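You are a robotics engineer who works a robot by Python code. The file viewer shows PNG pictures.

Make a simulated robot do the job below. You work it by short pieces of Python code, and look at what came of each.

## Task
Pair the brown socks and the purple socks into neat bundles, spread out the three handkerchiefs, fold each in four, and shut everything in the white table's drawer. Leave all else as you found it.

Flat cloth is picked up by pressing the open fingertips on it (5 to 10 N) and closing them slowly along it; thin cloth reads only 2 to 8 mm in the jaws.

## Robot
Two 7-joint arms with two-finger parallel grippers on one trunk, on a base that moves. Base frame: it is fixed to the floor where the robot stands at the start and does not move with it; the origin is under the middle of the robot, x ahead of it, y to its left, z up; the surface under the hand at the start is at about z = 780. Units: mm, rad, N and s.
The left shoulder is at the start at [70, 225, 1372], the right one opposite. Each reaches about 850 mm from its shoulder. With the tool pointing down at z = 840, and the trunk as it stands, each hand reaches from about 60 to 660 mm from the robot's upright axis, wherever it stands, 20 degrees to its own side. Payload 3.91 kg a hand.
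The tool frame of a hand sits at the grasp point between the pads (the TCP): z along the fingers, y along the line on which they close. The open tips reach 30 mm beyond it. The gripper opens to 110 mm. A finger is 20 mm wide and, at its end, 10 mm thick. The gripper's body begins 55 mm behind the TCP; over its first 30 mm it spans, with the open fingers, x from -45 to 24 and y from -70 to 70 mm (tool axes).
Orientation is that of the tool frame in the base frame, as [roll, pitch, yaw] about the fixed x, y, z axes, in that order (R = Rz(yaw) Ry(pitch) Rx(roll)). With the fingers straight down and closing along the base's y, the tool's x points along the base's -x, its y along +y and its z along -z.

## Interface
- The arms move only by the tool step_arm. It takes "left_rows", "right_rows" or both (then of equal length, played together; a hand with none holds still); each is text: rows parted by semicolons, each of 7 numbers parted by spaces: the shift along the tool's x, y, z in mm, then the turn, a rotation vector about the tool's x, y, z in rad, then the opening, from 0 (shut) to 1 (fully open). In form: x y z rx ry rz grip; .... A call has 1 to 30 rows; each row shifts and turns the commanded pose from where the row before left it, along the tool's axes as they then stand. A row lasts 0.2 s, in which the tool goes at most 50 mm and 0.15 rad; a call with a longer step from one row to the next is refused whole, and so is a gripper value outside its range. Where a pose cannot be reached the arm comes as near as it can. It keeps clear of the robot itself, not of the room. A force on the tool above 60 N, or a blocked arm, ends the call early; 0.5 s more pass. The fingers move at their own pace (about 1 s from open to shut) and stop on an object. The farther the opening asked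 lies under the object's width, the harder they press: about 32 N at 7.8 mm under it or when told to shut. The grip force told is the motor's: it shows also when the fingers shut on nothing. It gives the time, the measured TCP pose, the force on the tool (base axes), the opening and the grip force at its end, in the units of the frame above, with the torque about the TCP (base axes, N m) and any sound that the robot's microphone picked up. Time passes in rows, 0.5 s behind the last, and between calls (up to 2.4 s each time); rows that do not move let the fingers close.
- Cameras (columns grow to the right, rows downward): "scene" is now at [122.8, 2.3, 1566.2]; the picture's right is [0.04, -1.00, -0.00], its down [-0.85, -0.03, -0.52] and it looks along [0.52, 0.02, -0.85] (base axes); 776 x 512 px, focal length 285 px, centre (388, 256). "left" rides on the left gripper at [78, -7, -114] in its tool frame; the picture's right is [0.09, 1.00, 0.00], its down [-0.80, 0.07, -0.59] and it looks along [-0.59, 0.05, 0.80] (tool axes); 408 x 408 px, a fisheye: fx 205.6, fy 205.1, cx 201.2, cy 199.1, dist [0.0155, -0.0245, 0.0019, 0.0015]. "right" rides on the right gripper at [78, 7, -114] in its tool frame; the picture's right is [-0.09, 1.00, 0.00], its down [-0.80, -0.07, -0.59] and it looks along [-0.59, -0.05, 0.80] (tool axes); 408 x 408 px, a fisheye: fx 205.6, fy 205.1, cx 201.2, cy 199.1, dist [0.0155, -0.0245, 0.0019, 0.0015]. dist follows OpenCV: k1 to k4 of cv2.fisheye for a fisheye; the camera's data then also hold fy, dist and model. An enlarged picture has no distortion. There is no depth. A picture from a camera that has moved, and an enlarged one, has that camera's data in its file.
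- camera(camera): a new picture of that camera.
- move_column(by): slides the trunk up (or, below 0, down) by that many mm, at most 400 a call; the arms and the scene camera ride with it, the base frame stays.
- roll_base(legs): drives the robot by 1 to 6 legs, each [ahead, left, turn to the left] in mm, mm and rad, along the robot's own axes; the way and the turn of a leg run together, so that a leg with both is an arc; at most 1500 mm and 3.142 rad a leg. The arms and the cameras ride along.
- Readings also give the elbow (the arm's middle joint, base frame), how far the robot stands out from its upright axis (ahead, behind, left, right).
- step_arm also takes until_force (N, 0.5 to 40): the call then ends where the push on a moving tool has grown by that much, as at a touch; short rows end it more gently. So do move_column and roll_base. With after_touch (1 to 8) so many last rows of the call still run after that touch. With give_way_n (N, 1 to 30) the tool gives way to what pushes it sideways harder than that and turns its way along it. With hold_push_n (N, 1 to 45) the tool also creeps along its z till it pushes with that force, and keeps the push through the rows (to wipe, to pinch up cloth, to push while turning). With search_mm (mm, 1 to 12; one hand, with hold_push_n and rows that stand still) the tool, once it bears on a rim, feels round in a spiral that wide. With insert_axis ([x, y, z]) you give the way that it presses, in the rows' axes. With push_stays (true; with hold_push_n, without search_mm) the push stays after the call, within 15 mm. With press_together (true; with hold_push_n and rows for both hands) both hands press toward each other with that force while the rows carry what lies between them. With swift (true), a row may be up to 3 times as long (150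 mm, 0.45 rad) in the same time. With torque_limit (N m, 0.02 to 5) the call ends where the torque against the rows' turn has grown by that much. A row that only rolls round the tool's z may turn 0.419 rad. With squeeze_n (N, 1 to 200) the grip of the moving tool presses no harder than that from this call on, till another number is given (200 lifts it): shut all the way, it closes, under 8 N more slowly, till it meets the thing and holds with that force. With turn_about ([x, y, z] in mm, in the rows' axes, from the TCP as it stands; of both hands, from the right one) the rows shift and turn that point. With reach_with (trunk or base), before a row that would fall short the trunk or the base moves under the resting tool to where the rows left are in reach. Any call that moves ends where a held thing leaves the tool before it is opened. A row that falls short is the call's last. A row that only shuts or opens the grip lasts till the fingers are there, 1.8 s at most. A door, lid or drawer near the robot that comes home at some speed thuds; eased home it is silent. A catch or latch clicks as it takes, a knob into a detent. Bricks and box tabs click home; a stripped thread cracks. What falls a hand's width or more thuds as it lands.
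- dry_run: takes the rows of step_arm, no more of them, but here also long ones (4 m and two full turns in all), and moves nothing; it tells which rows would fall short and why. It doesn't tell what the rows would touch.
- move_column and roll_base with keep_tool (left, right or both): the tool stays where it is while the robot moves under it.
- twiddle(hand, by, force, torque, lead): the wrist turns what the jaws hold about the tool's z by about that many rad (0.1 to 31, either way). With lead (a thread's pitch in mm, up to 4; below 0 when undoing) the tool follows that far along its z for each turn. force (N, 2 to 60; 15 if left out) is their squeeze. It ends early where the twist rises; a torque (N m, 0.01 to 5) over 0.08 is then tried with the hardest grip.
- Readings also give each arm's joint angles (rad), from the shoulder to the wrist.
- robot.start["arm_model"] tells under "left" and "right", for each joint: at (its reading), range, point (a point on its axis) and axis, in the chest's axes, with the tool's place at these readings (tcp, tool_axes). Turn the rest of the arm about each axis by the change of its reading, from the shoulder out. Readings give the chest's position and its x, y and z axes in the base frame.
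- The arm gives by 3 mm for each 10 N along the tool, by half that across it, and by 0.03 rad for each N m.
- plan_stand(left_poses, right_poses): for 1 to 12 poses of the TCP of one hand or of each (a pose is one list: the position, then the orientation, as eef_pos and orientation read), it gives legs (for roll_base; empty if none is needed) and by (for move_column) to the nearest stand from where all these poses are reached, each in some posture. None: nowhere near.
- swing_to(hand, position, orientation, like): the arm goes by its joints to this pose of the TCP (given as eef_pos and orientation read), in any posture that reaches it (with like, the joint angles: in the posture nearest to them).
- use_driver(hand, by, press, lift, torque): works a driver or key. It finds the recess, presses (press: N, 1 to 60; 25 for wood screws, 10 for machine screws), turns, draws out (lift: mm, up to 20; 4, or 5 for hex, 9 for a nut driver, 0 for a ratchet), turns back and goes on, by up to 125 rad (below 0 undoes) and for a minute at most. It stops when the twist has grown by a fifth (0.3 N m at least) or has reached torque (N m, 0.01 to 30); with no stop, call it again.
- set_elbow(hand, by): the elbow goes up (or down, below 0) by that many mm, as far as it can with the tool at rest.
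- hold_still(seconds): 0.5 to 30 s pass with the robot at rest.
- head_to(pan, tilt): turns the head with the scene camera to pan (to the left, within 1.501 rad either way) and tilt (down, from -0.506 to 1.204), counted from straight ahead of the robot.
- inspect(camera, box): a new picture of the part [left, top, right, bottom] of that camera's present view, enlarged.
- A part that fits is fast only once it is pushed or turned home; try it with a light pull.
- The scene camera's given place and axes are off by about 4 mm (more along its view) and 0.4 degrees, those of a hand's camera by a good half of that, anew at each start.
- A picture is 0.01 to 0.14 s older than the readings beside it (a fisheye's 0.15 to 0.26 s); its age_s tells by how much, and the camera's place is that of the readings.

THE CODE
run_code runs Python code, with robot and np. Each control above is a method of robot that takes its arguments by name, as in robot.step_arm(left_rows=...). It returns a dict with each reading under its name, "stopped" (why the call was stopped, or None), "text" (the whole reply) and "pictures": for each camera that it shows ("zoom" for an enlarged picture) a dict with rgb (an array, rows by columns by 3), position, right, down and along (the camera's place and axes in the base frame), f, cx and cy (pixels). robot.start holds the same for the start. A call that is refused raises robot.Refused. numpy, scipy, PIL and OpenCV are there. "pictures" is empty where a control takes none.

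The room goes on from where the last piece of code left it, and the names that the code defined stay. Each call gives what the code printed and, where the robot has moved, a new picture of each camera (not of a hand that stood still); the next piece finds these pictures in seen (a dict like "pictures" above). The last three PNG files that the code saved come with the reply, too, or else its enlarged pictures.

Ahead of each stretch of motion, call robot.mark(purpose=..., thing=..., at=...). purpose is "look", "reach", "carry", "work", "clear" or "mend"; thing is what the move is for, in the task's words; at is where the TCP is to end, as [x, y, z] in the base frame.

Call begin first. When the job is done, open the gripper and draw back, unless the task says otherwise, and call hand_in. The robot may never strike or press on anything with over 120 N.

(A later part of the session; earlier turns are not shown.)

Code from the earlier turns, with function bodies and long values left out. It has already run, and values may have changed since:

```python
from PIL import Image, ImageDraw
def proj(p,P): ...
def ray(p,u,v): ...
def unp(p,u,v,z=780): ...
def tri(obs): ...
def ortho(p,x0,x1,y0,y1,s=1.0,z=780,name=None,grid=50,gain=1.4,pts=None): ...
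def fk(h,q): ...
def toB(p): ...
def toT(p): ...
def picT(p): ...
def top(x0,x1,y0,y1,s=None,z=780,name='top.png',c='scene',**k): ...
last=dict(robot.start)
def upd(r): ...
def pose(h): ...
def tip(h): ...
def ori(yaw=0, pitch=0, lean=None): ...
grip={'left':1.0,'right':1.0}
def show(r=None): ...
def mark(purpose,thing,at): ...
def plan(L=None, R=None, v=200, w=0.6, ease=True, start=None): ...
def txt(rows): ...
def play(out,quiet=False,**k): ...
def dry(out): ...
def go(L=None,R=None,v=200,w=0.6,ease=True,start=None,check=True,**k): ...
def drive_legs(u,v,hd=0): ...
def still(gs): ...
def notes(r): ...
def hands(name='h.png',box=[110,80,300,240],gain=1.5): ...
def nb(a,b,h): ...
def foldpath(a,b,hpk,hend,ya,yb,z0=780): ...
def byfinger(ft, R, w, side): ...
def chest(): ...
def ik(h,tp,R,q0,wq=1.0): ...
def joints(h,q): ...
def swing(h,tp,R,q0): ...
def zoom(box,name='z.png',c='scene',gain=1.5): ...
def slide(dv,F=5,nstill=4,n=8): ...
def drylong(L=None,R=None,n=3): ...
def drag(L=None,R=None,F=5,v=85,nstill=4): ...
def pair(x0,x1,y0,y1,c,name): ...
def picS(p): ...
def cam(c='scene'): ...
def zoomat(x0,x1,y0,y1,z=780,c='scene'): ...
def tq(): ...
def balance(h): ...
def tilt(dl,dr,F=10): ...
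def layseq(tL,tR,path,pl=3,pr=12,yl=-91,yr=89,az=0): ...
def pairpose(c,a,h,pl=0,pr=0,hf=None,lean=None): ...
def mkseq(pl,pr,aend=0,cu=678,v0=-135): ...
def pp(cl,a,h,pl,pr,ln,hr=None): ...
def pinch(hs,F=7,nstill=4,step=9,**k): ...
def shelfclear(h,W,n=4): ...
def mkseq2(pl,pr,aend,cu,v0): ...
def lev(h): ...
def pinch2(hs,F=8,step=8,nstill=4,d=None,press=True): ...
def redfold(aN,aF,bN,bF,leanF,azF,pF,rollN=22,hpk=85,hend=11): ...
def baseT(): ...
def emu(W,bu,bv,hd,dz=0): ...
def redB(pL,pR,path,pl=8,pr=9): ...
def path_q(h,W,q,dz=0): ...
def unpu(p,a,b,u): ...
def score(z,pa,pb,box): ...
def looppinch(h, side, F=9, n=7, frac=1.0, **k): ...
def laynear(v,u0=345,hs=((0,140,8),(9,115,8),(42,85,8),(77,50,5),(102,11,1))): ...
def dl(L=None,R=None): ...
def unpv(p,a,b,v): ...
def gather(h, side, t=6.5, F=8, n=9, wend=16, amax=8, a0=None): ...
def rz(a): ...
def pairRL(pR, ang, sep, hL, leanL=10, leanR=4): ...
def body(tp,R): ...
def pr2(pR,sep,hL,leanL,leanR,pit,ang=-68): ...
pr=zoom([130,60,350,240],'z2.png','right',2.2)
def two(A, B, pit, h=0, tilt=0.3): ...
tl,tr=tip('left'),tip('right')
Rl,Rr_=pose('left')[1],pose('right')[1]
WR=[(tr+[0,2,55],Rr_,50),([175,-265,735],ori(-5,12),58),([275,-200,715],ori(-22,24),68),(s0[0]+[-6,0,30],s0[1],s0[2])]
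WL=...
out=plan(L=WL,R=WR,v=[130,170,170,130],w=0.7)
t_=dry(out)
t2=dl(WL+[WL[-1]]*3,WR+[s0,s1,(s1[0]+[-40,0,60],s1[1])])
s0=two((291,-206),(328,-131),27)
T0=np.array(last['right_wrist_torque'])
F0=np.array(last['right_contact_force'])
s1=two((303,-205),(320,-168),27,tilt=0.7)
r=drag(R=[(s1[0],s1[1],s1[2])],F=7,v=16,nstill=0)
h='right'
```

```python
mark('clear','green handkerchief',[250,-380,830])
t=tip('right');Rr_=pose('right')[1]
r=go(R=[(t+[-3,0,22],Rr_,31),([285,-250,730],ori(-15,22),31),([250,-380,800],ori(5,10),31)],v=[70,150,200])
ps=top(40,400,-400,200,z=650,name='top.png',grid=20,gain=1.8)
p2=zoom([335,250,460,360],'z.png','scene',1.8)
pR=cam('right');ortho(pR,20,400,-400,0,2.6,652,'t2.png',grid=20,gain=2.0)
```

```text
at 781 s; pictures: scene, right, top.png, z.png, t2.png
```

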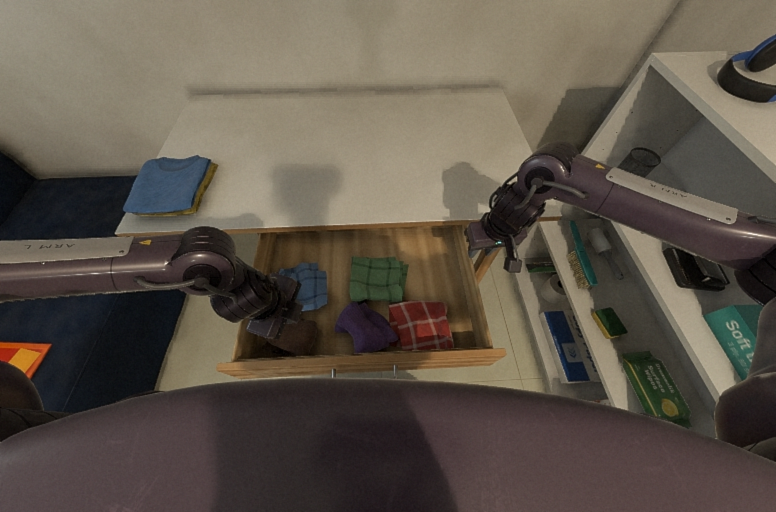

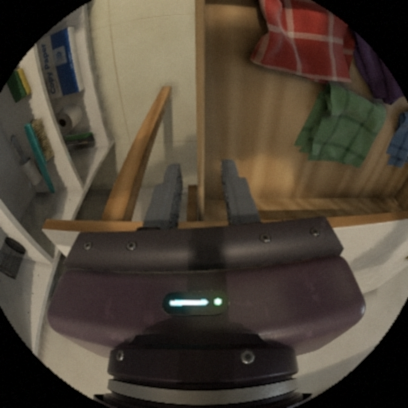

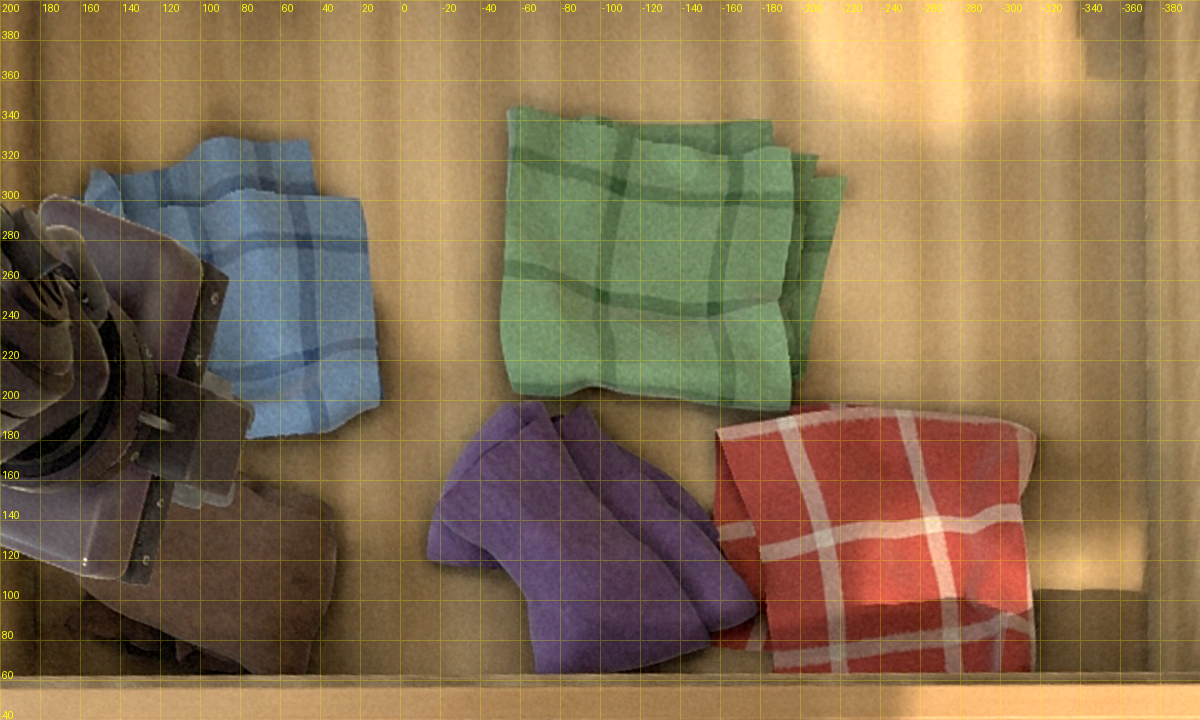

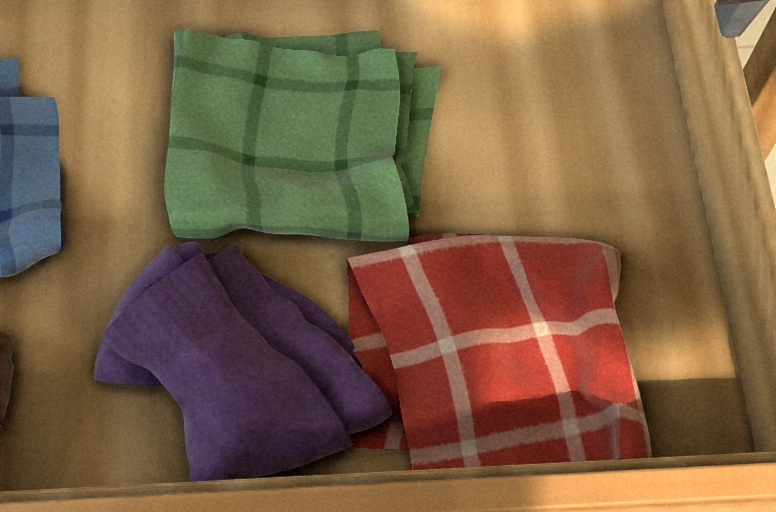

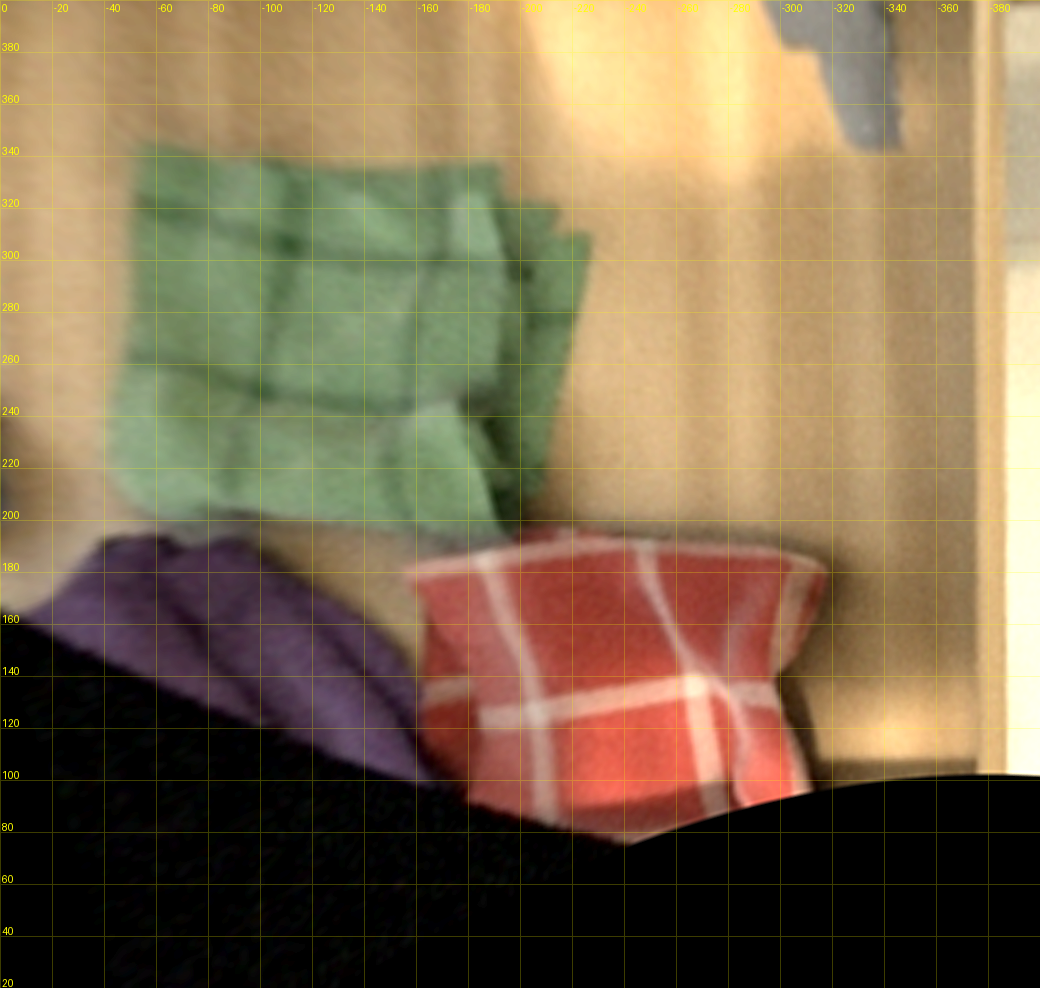

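```python
pl=zoom([180,10,320,150],'z.png','left',2.4)
ortho(pl,140,380,-20,200,4,654,'top.png',grid=20,gain=2.4)
ps=zoom([290,255,340,320],'z2.png','scene',2.0)
print('red corners',unp(pr,352,133,655).round(),unp(pr,384,207,650).round(),unp(pr,93,145,665).round())
b0=two((272,26),(318,76),27);b1=two((300,30),(318,76),27)
print(b0[0].round(),b0[2],b1[0].round(),b1[2]);print(body(b0[0],b0[1]).tolist(),body(b1[0],b1[1]).tolist(),(b0[0]+b0[1]@[90,-7,-140]).round())
```

```text
red corners [  45. -199.  655.] [  77. -159.  650.] [  55. -315.  665.]
[302.  45. 650.] 57.94115100585212 [317.  50. 650.] 39.39635614091387
[[255.0, -8.0, 745.0], [350.0, 95.0, 746.0], [210.0, 34.0, 714.0], [305.0, 137.0, 715.0]] [[293.0, -16.0, 745.0], [344.0, 114.0, 746.0], [236.0, 6.0, 714.0], [287.0, 136.0, 715.0]] [191. 137. 733.]
at 781 s; pictures: z.png, top.png, z2.png
```

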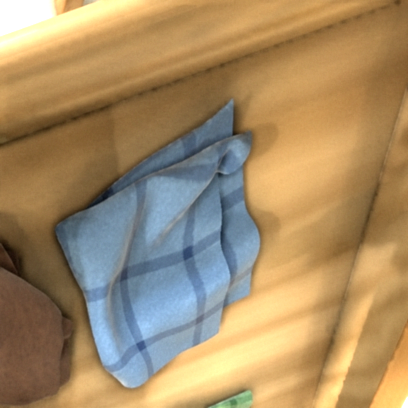

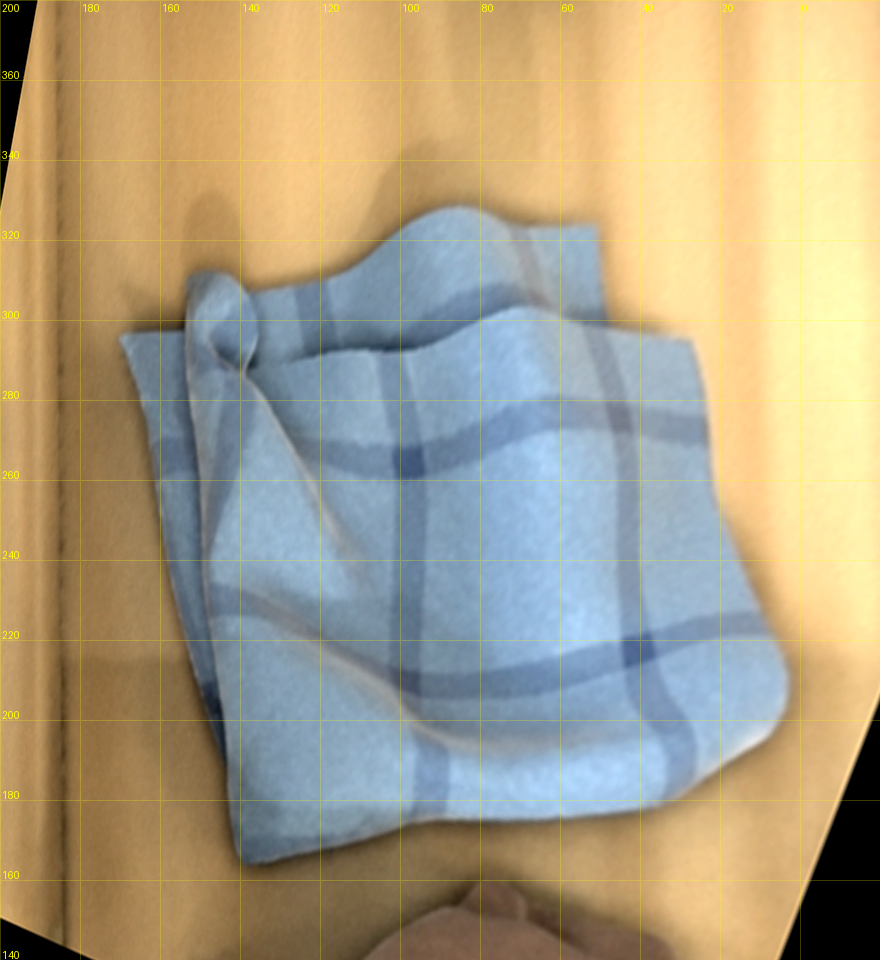

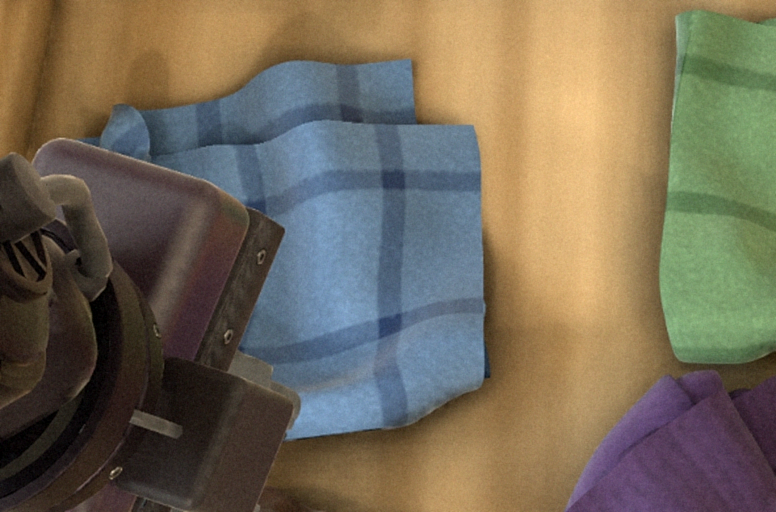

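```python
FZ=647
b0=two((273,27),(318,68),27,tilt=0.0);b1=two((300,30),(318,66),27,tilt=0.0)
print(b0[0].round(),b0[2],b1[0].round(),b1[2]);print(body(b0[0],b0[1]).tolist(),body(b1[0],b1[1]).tolist(),(b0[0]+b0[1]@[90,-7,-140]).round())
WL=[([215,48,740],ori(-75,18),38),(b0[0]+[-12,0,42],b0[1],b0[2]),(b0[0]+[-2,1,7],b0[1],b0[2])]
out=plan(L=WL,v=[170,150,70],w=0.7);t_=dry(out);t2=dl(WL+[b1]);print(t2)
if 'fall short' not in t_+t2:
    mark('mend','blue handkerchief',b0[0]-30*b0[1][:,2])
    r=play(out)
    h='left';T0=np.array(last[h+'_wrist_torque']);F0=np.array(last[h+'_contact_force'])
    r=upd(robot.step_arm(left_rows=still([grip[h]]*5),hold_push_n=7,push_stays=True));notes(r)
    print(tip(h).round(1),b0[0].round(1),lev(h),last[h+'_contact_force'],F0,np.round(pose(h)[1].T@toT(np.array(last[h+'_wrist_torque'])-T0),2).tolist())
    pl=zoom([80,50,330,220],'z.png','left',2.2)
    ps=zoom([270,250,350,320],'z2.png','scene',2.0)
```

```text
[302.  41. 652.] 50.876925020897694 [317.  44. 652.] 30.249223594996216
[[251.0, -7.0, 748.0], [354.0, 87.0, 748.0], [209.0, 38.0, 716.0], [313.0, 132.0, 716.0]] [[287.0, -19.0, 748.0], [350.0, 106.0, 748.0], [232.0, 8.0, 716.0], [295.0, 133.0, 716.0]] [200. 142. 735.]
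dry(13): every row is in reach
every row is in reach
[303.1  38.9 652.1] [301.5  40.9 651.5] 0.29 [0.0, 1.6, 6.1] [2.  0.4 1. ] [-0.15, 0.05, 0.13]
at 786 s; pictures: scene, left, z.png, z2.png
```

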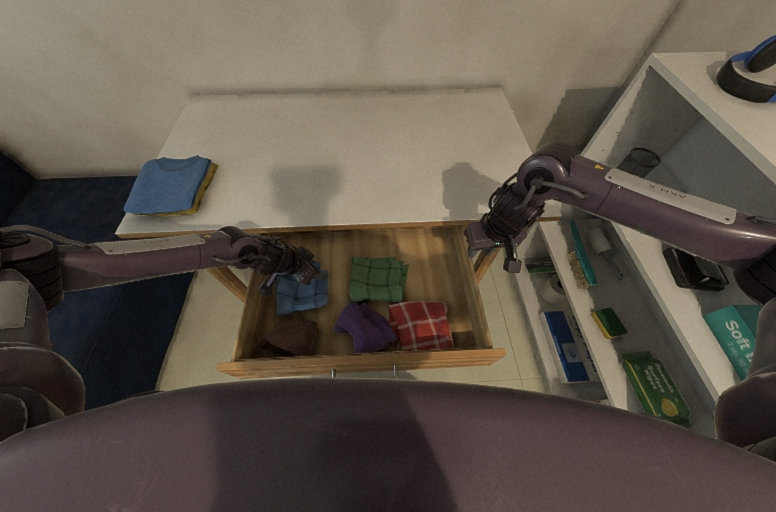

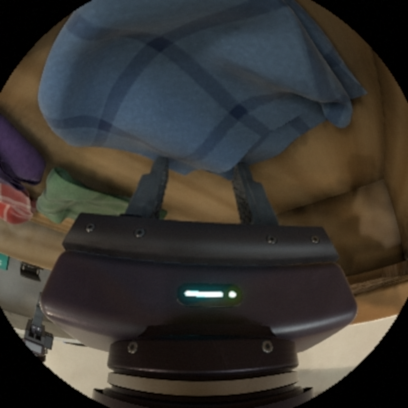

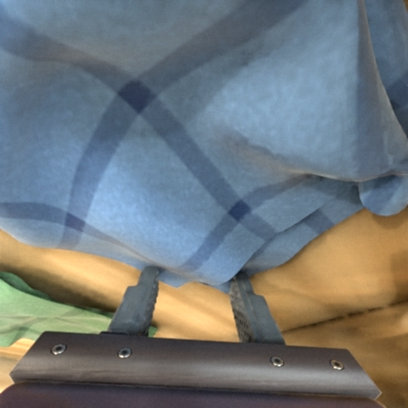

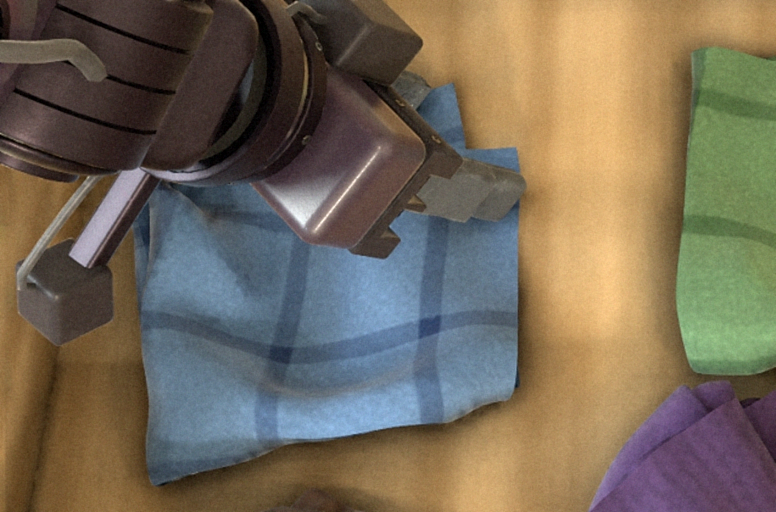

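```python
c0=two((274,26),(319,67),27,tilt=0.7);b1=two((301,29),(319,66),27,tilt=0.9)
mark('mend','blue handkerchief',b1[0]-30*b1[1][:,2])
r=drag(L=[c0,b1],F=7,v=[8,14],nstill=0)
h='left';print(tip(h).round(1),b1[0].round(1),lev(h),last[h+'_contact_force'],last[h+'_grip_width'])
pl=zoom([80,50,330,220],'z.png','left',2.2)
ps=zoom([270,250,350,320],'z2.png','scene',2.0)
```

```text
[317.3  41.9 652.1] [318.   43.5 651.5] 0.64 [-3.1, 0.8, 4.1] 28.8
at 788 s; pictures: scene, left, z.png, z2.png
```

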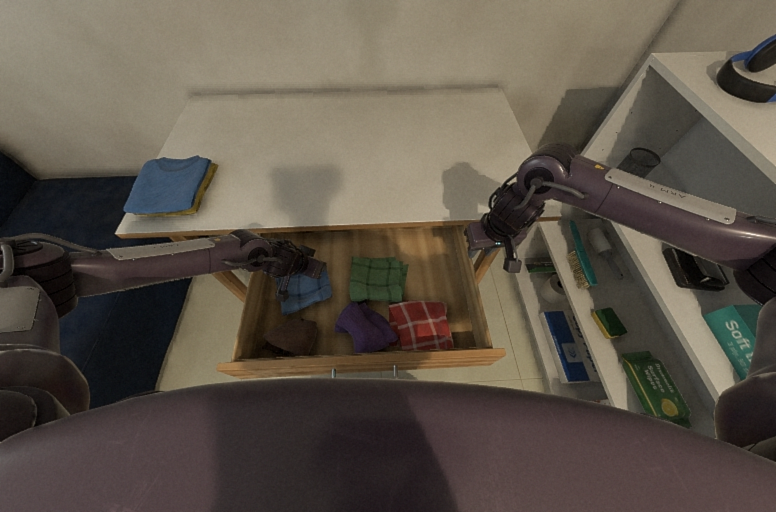

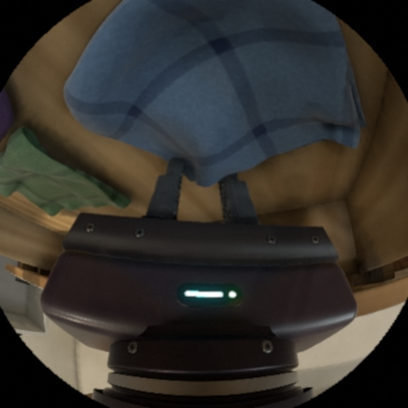

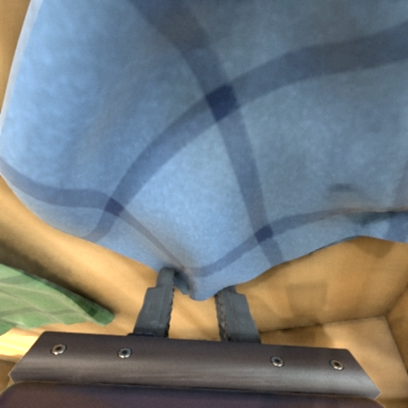

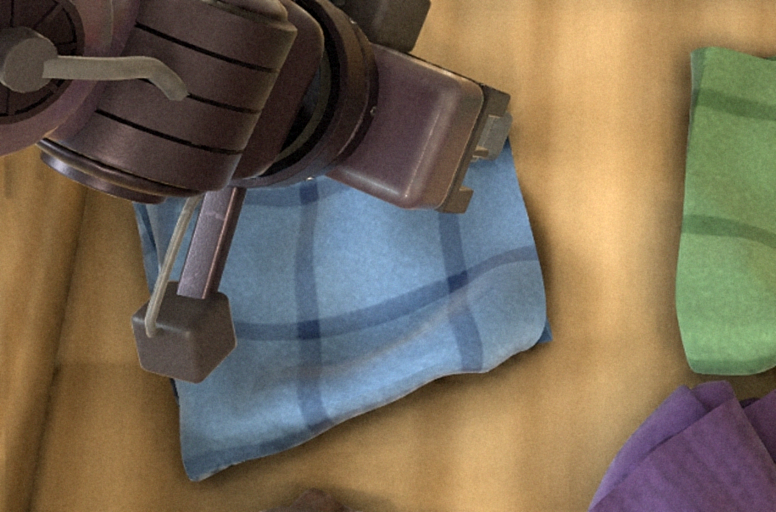

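```python
mark('clear','blue handkerchief',[120,170,820])
t=tip('left');Rl=pose('left')[1]
r=go(L=[(t+[-3,1,22],Rl,30),([260,80,740],ori(-45,20),24),([130,180,800],ori(-85,8,(12,0)),12)],v=[70,160,210],w=0.7)
ps=top(40,400,-400,200,z=652,name='top.png',grid=20,gain=1.8)
p2=zoom([255,250,345,360],'z.png','scene',2.0)
pl=zoom([130,60,330,230],'z2.png','left',2.2)
```

```text
at 791 s; pictures: scene, left, top.png, z.png, z2.png
```

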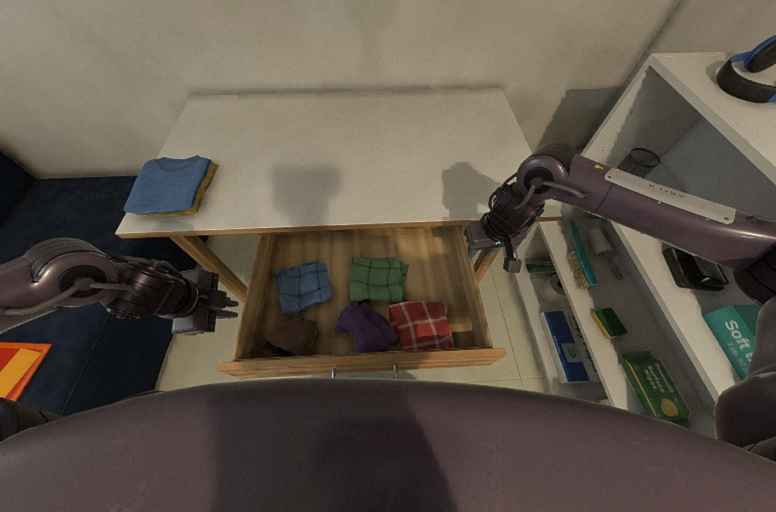

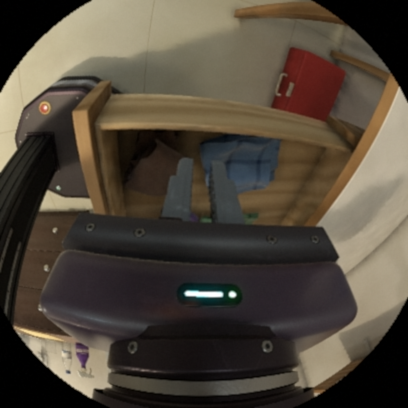

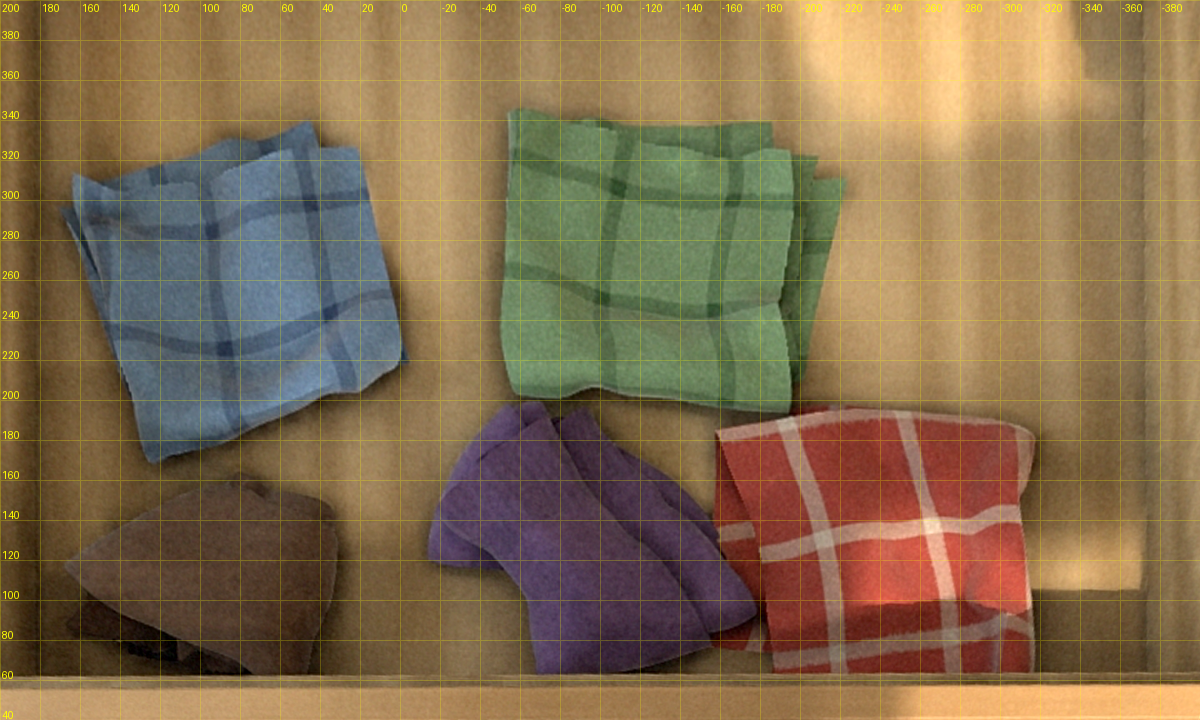

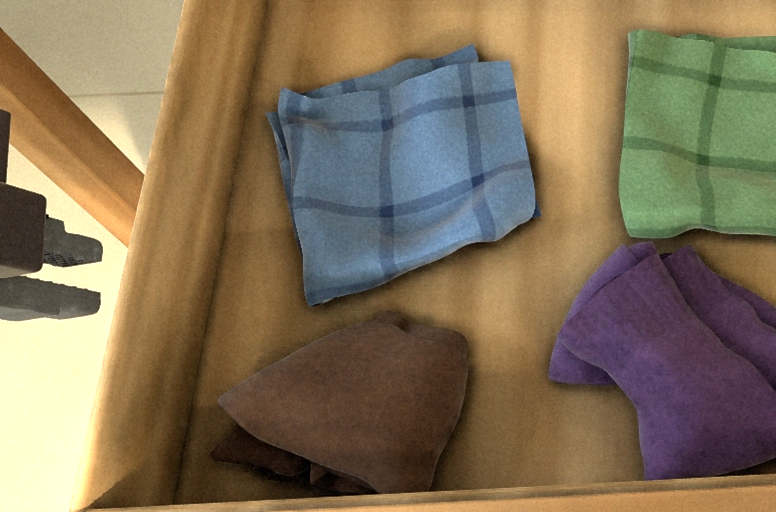

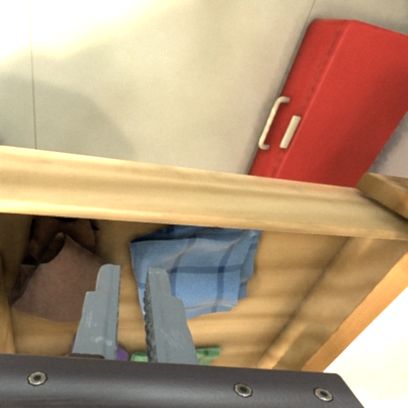

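```python
pl=zoom([120,120,200,200],'z2.png','left',3.0)
pb=zoom([258,308,328,364],'z.png','scene',2.6)
for z in (660,675,690,705): print(z,unp(p2,220,403,z).round(),proj(pl,unp(p2,220,403,z)).round(), unp(p2,385,312,z).round(),proj(pl,unp(p2,385,312,z)).round())
pR=zoom([320,20,408,130],'z3.png','right',2.6)
for z in (660,675,690,705): print(z,[ (unp(p2,a,b,z).round().tolist(),proj(pR,unp(p2,a,b,z)).round().tolist()) for a,b in ((655,255),(560,330))])
```

```text
660 [108. 163. 660.] [231.  20.] [156.  79. 660.] [358. 267.]
675 [104. 156. 675.] [216.  65.] [150.  74. 675.] [348. 304.]
690 [ 99. 150. 690.] [201. 113.] [145.  69. 690.] [336. 342.]
705 [ 95. 144. 705.] [185. 164.] [140.  65. 705.] [324. 383.]
660 [([183.0, -74.0, 660.0], [246.0, 311.0]), ([141.0, -21.0, 660.0], [372.0, 241.0])]
675 [([177.0, -75.0, 675.0], [270.0, 305.0]), ([136.0, -23.0, 675.0], [408.0, 230.0])]
690 [([171.0, -77.0, 690.0], [298.0, 298.0]), ([131.0, -26.0, 690.0], [450.0, 216.0])]
705 [([165.0, -78.0, 705.0], [330.0, 289.0]), ([125.0, -28.0, 705.0], [502.0, 199.0])]
at 791 s; pictures: z2.png, z.png, z3.png
```

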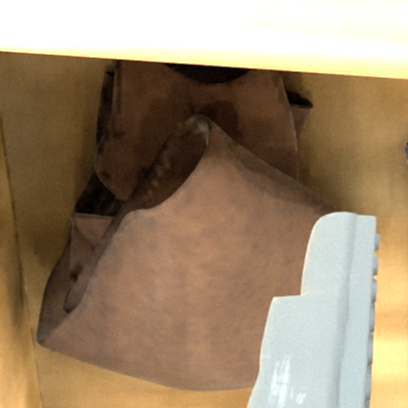

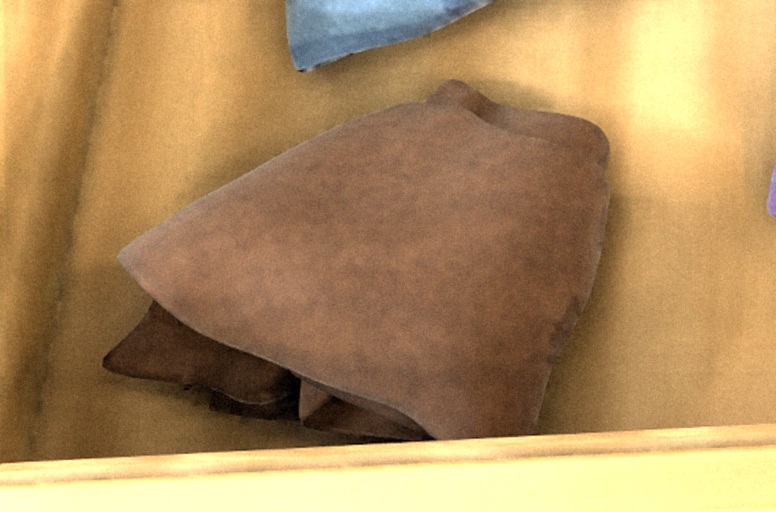

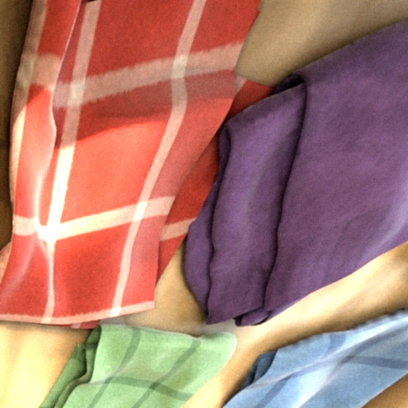

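```python
Rp=ori(-90,14,(55,0))
WL=[([55,235,785],ori(-90,8,(42,0)),4),([-22,170,745],ori(-90,12,(58,0)),0),([-24,40,706],Rp,0),([-6,6,700],Rp,0)]
out=plan(L=WL,v=[170,190,190,110],w=0.7);t_=dry(out)
print(dl(WL+[([100,6,700],Rp),([250,6,700],Rp),([372,6,700],Rp),([250,40,740],Rp)]))
for w in WL: print(np.round(w[0]),body(w[0],w[1]).tolist())
print(body([367,6,700],Rp).tolist())
```

```text
dry(14): every row is in reach
every row is in reach
[ 55 235 785] [[-58.0, 202.0, 805.0], [47.0, 202.0, 899.0], [-51.0, 271.0, 798.0], [53.0, 271.0, 892.0]]
[-22 170 745] [[-138.0, 144.0, 735.0], [-63.0, 144.0, 853.0], [-125.0, 211.0, 727.0], [-51.0, 211.0, 846.0]]
[-24  40 706] [[-141.0, 17.0, 702.0], [-60.0, 17.0, 817.0], [-127.0, 84.0, 693.0], [-47.0, 84.0, 807.0]]
[ -6   6 700] [[-123.0, -17.0, 696.0], [-42.0, -17.0, 811.0], [-109.0, 50.0, 687.0], [-29.0, 50.0, 801.0]]
[[250.0, -17.0, 696.0], [331.0, -17.0, 811.0], [264.0, 50.0, 687.0], [344.0, 50.0, 801.0]]
at 791 s; pictures: scene
```

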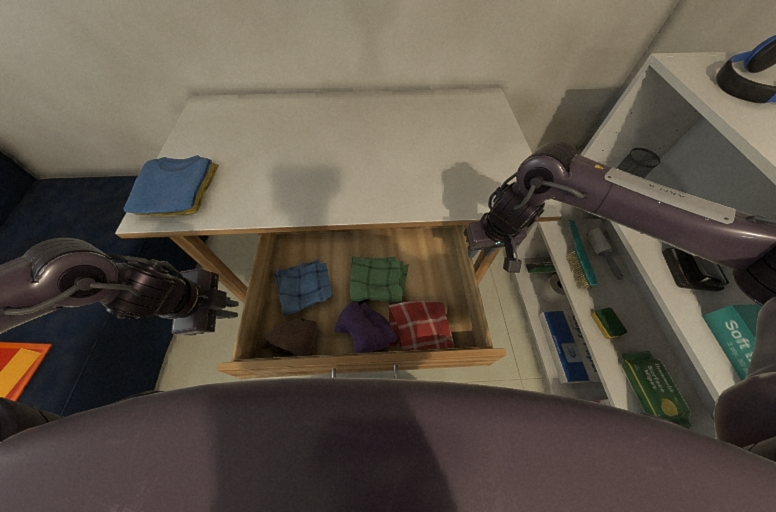

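```python
WL=[([55,232,795],ori(-90,8,(42,0)),4),([-26,170,762],ori(-90,12,(58,0)),0),([-26,42,710],Rp,0),([-3,7,700],Rp,0)]
out=plan(L=WL,v=[170,190,190,100],w=0.7);t_=dry(out)
if 'fall short' not in t_:
    mark('reach','drawer',np.array([7,6,700])-30*Rp[:,2])
    r=play(out)
    print(tip('left').round(1),last['left_contact_force'])
    if not r['stopped']:
        mark('work','drawer',np.array([367,6,700])-30*Rp[:,2])
        r=go(L=[([22,6,700],Rp,0),([70,6,700],Rp,0),([300,6,700],Rp,0),([347,6,700],Rp,0)],v=[45,90,125,80])
        print(tip('left').round(1),last['left_contact_force'])
    p=zoom([240,205,500,290],'z.png','scene',1.7)
```

```text
dry(14): every row is in reach
[ -2.8   7.1 700.3] [1.9, 0.4, -1.2]
[345.7   6.2 697.9] [-5.5, 3.6, -3.5]
at 801 s; pictures: scene, left, z.png
```

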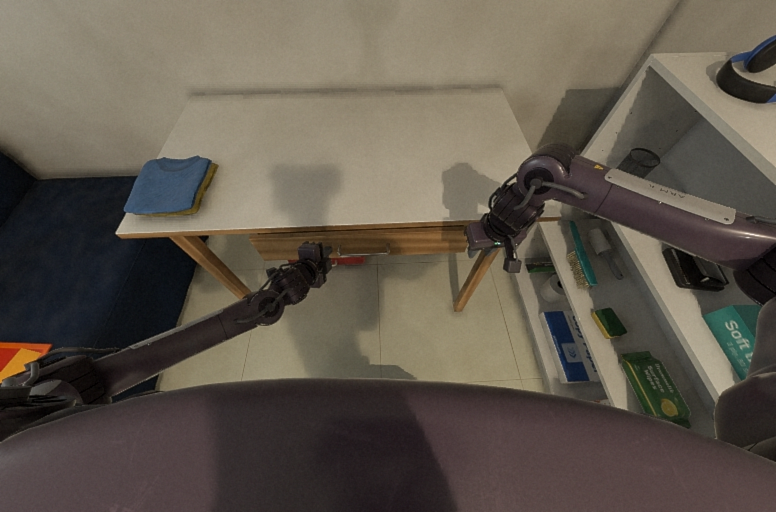

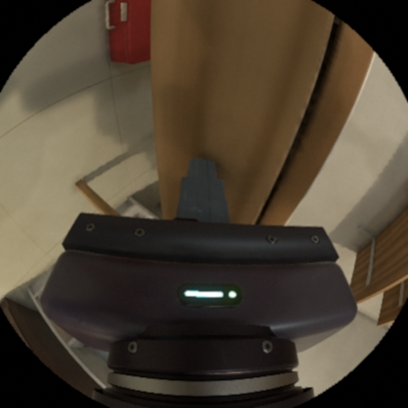

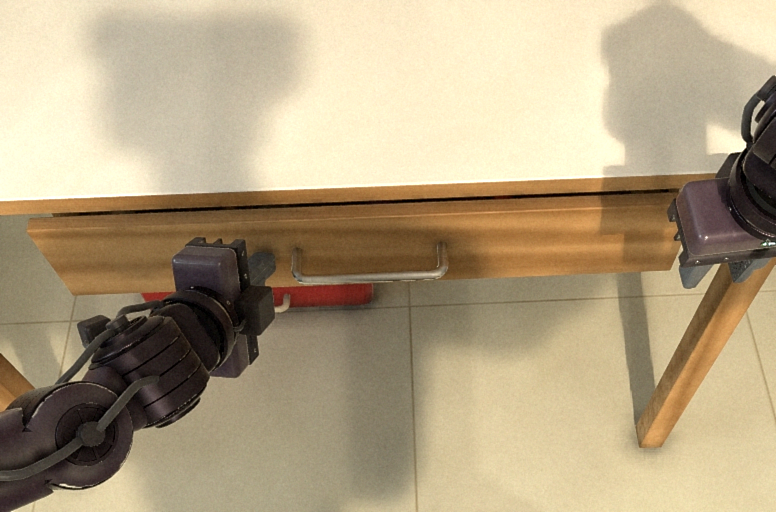

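```python
r=go(L=[([379,6,699],Rp,0)],v=22,ease=False,until_force=10)
print(tip('left').round(1),last['left_contact_force'])
ps=zoom([240,205,500,290],'z.png','scene',1.7)
print(proj(ps,[[342,-165,705],[341,-27,705]]).round(1))
```

```text
> heard: thud
  > stopped in row 8 (left hand): the force on the tool changed by as much as was asked; the commanded pose now lies on the row's line, as far along as the tool got
STOPPED stopped in row 8 (left hand): the force on the tool changed by as much as was asked; the commanded pose now lies on the row's line, as far along as the tool got
[369.3   6.1 698.1] [-3.9, 1.0, -3.9]
[[442.5 249.3]
 [297.9 255.9]]
at 803 s; pictures: scene, left, z.png
```

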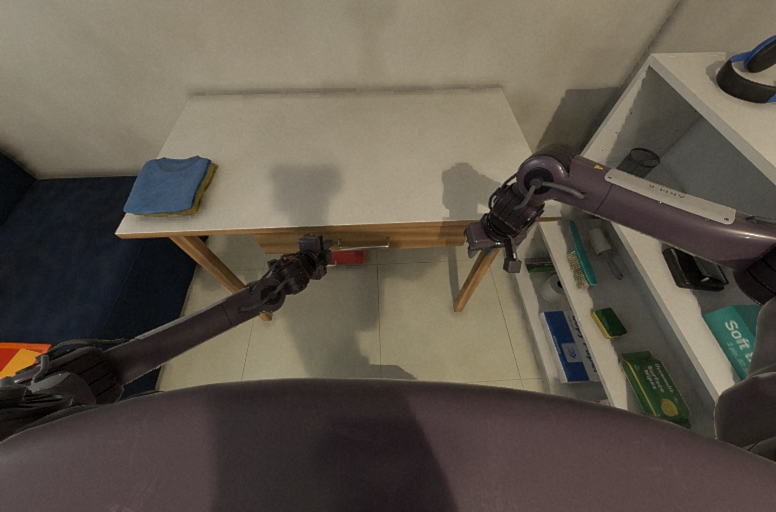

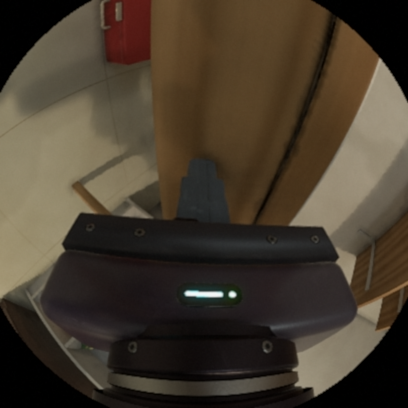

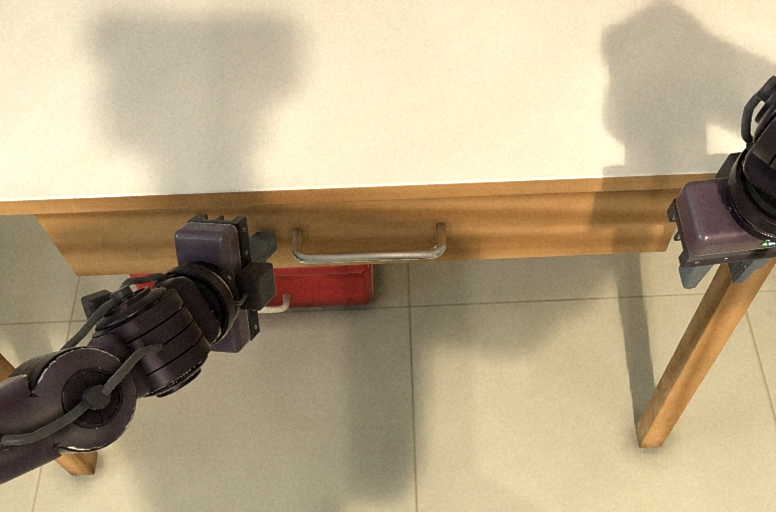

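```python
mark('clear','drawer',[215,70,810])
tr=tip('right');Rr_=pose('right')[1]
r=go(L=[([325,15,715],Rp,30),([240,70,800],ori(-90,8,(30,0)),80)],R=[(tr+[-5,3,3],Rr_,45),(tr+[-25,15,15],Rr_,80)],v=[130,170])
print(tip('left').round(),tip('right').round(),last['left_grip_width'],last['right_grip_width'])
pL=cam('left');pR=cam('right');pS=cam('scene')
H=[[342.4,-164.8,705.8],[340.4,-27.1,705.8]]
print(proj(pL,H).round(),proj(pR,H).round())
Image.fromarray(np.clip(pS['rgb']*1.5,0,255).astype(np.uint8)).resize((1552,1024)).save('s.png')
c=proj(pR,H)[0];pr=zoom([int(c[0]-35),int(c[1]-35),min(408,int(c[0]+35)),int(c[1]+35)],'z.png','right',1.8);print(proj(pr,H).round())
c=proj(pL,H)[1];pl=zoom([int(c[0]-40),int(c[1]-40),int(c[0]+40),int(c[1]+40)],'z2.png','left',1.8);print(proj(pl,H).round())
```

```text
[240.  69. 800.] [ 225. -366.  814.] 79.7 79.7
[[211. 224.]
 [220. 171.]] [[315. 187.]
 [368. 188.]]
[[177. 213.]
 [527. 207.]]
[[155. 471.]
 [200. 214.]]
at 805 s; pictures: scene, right, left, s.png, z.png, z2.png
```

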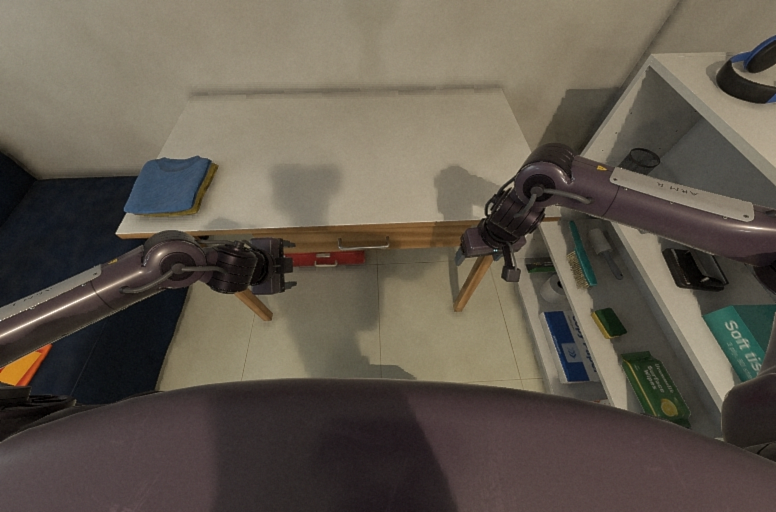

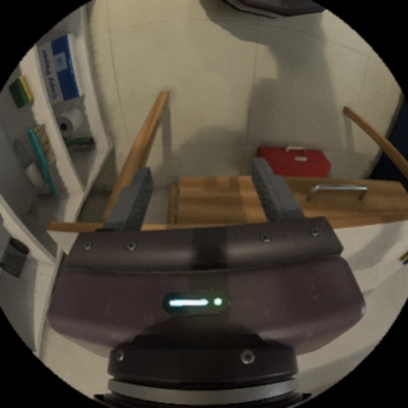

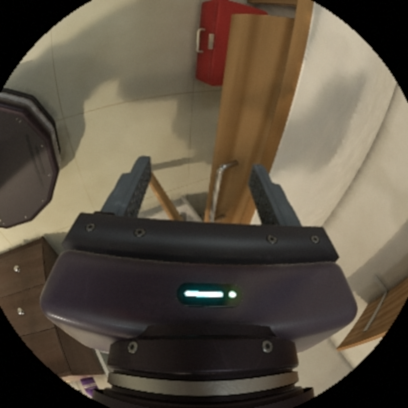

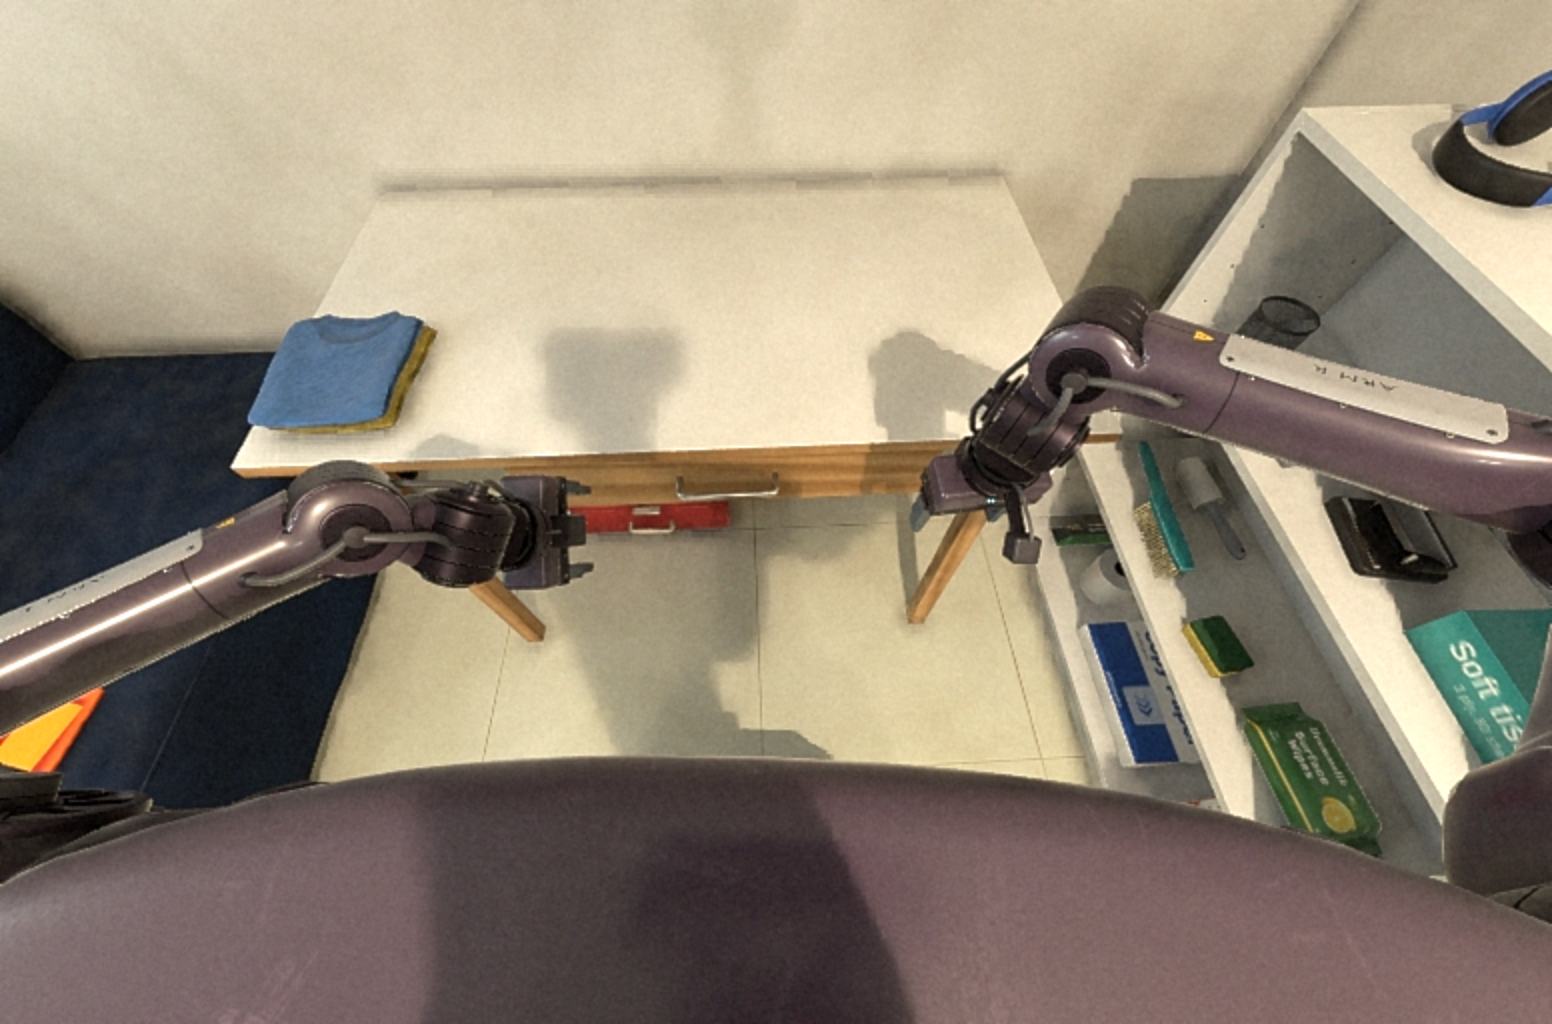

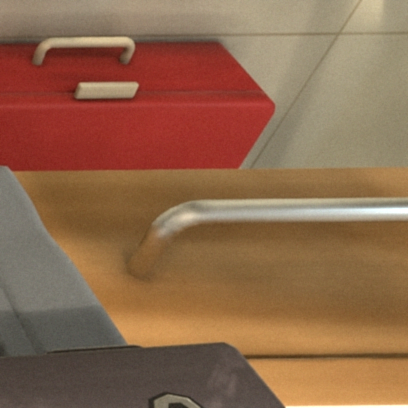

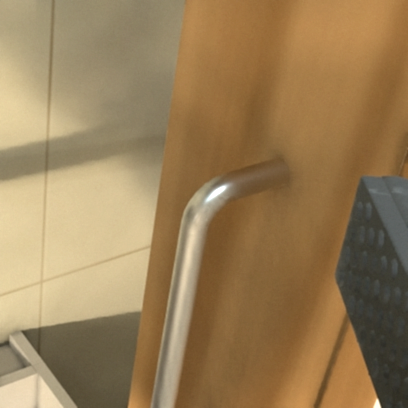

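Request:
hand_in()

```text
Handed in.
```

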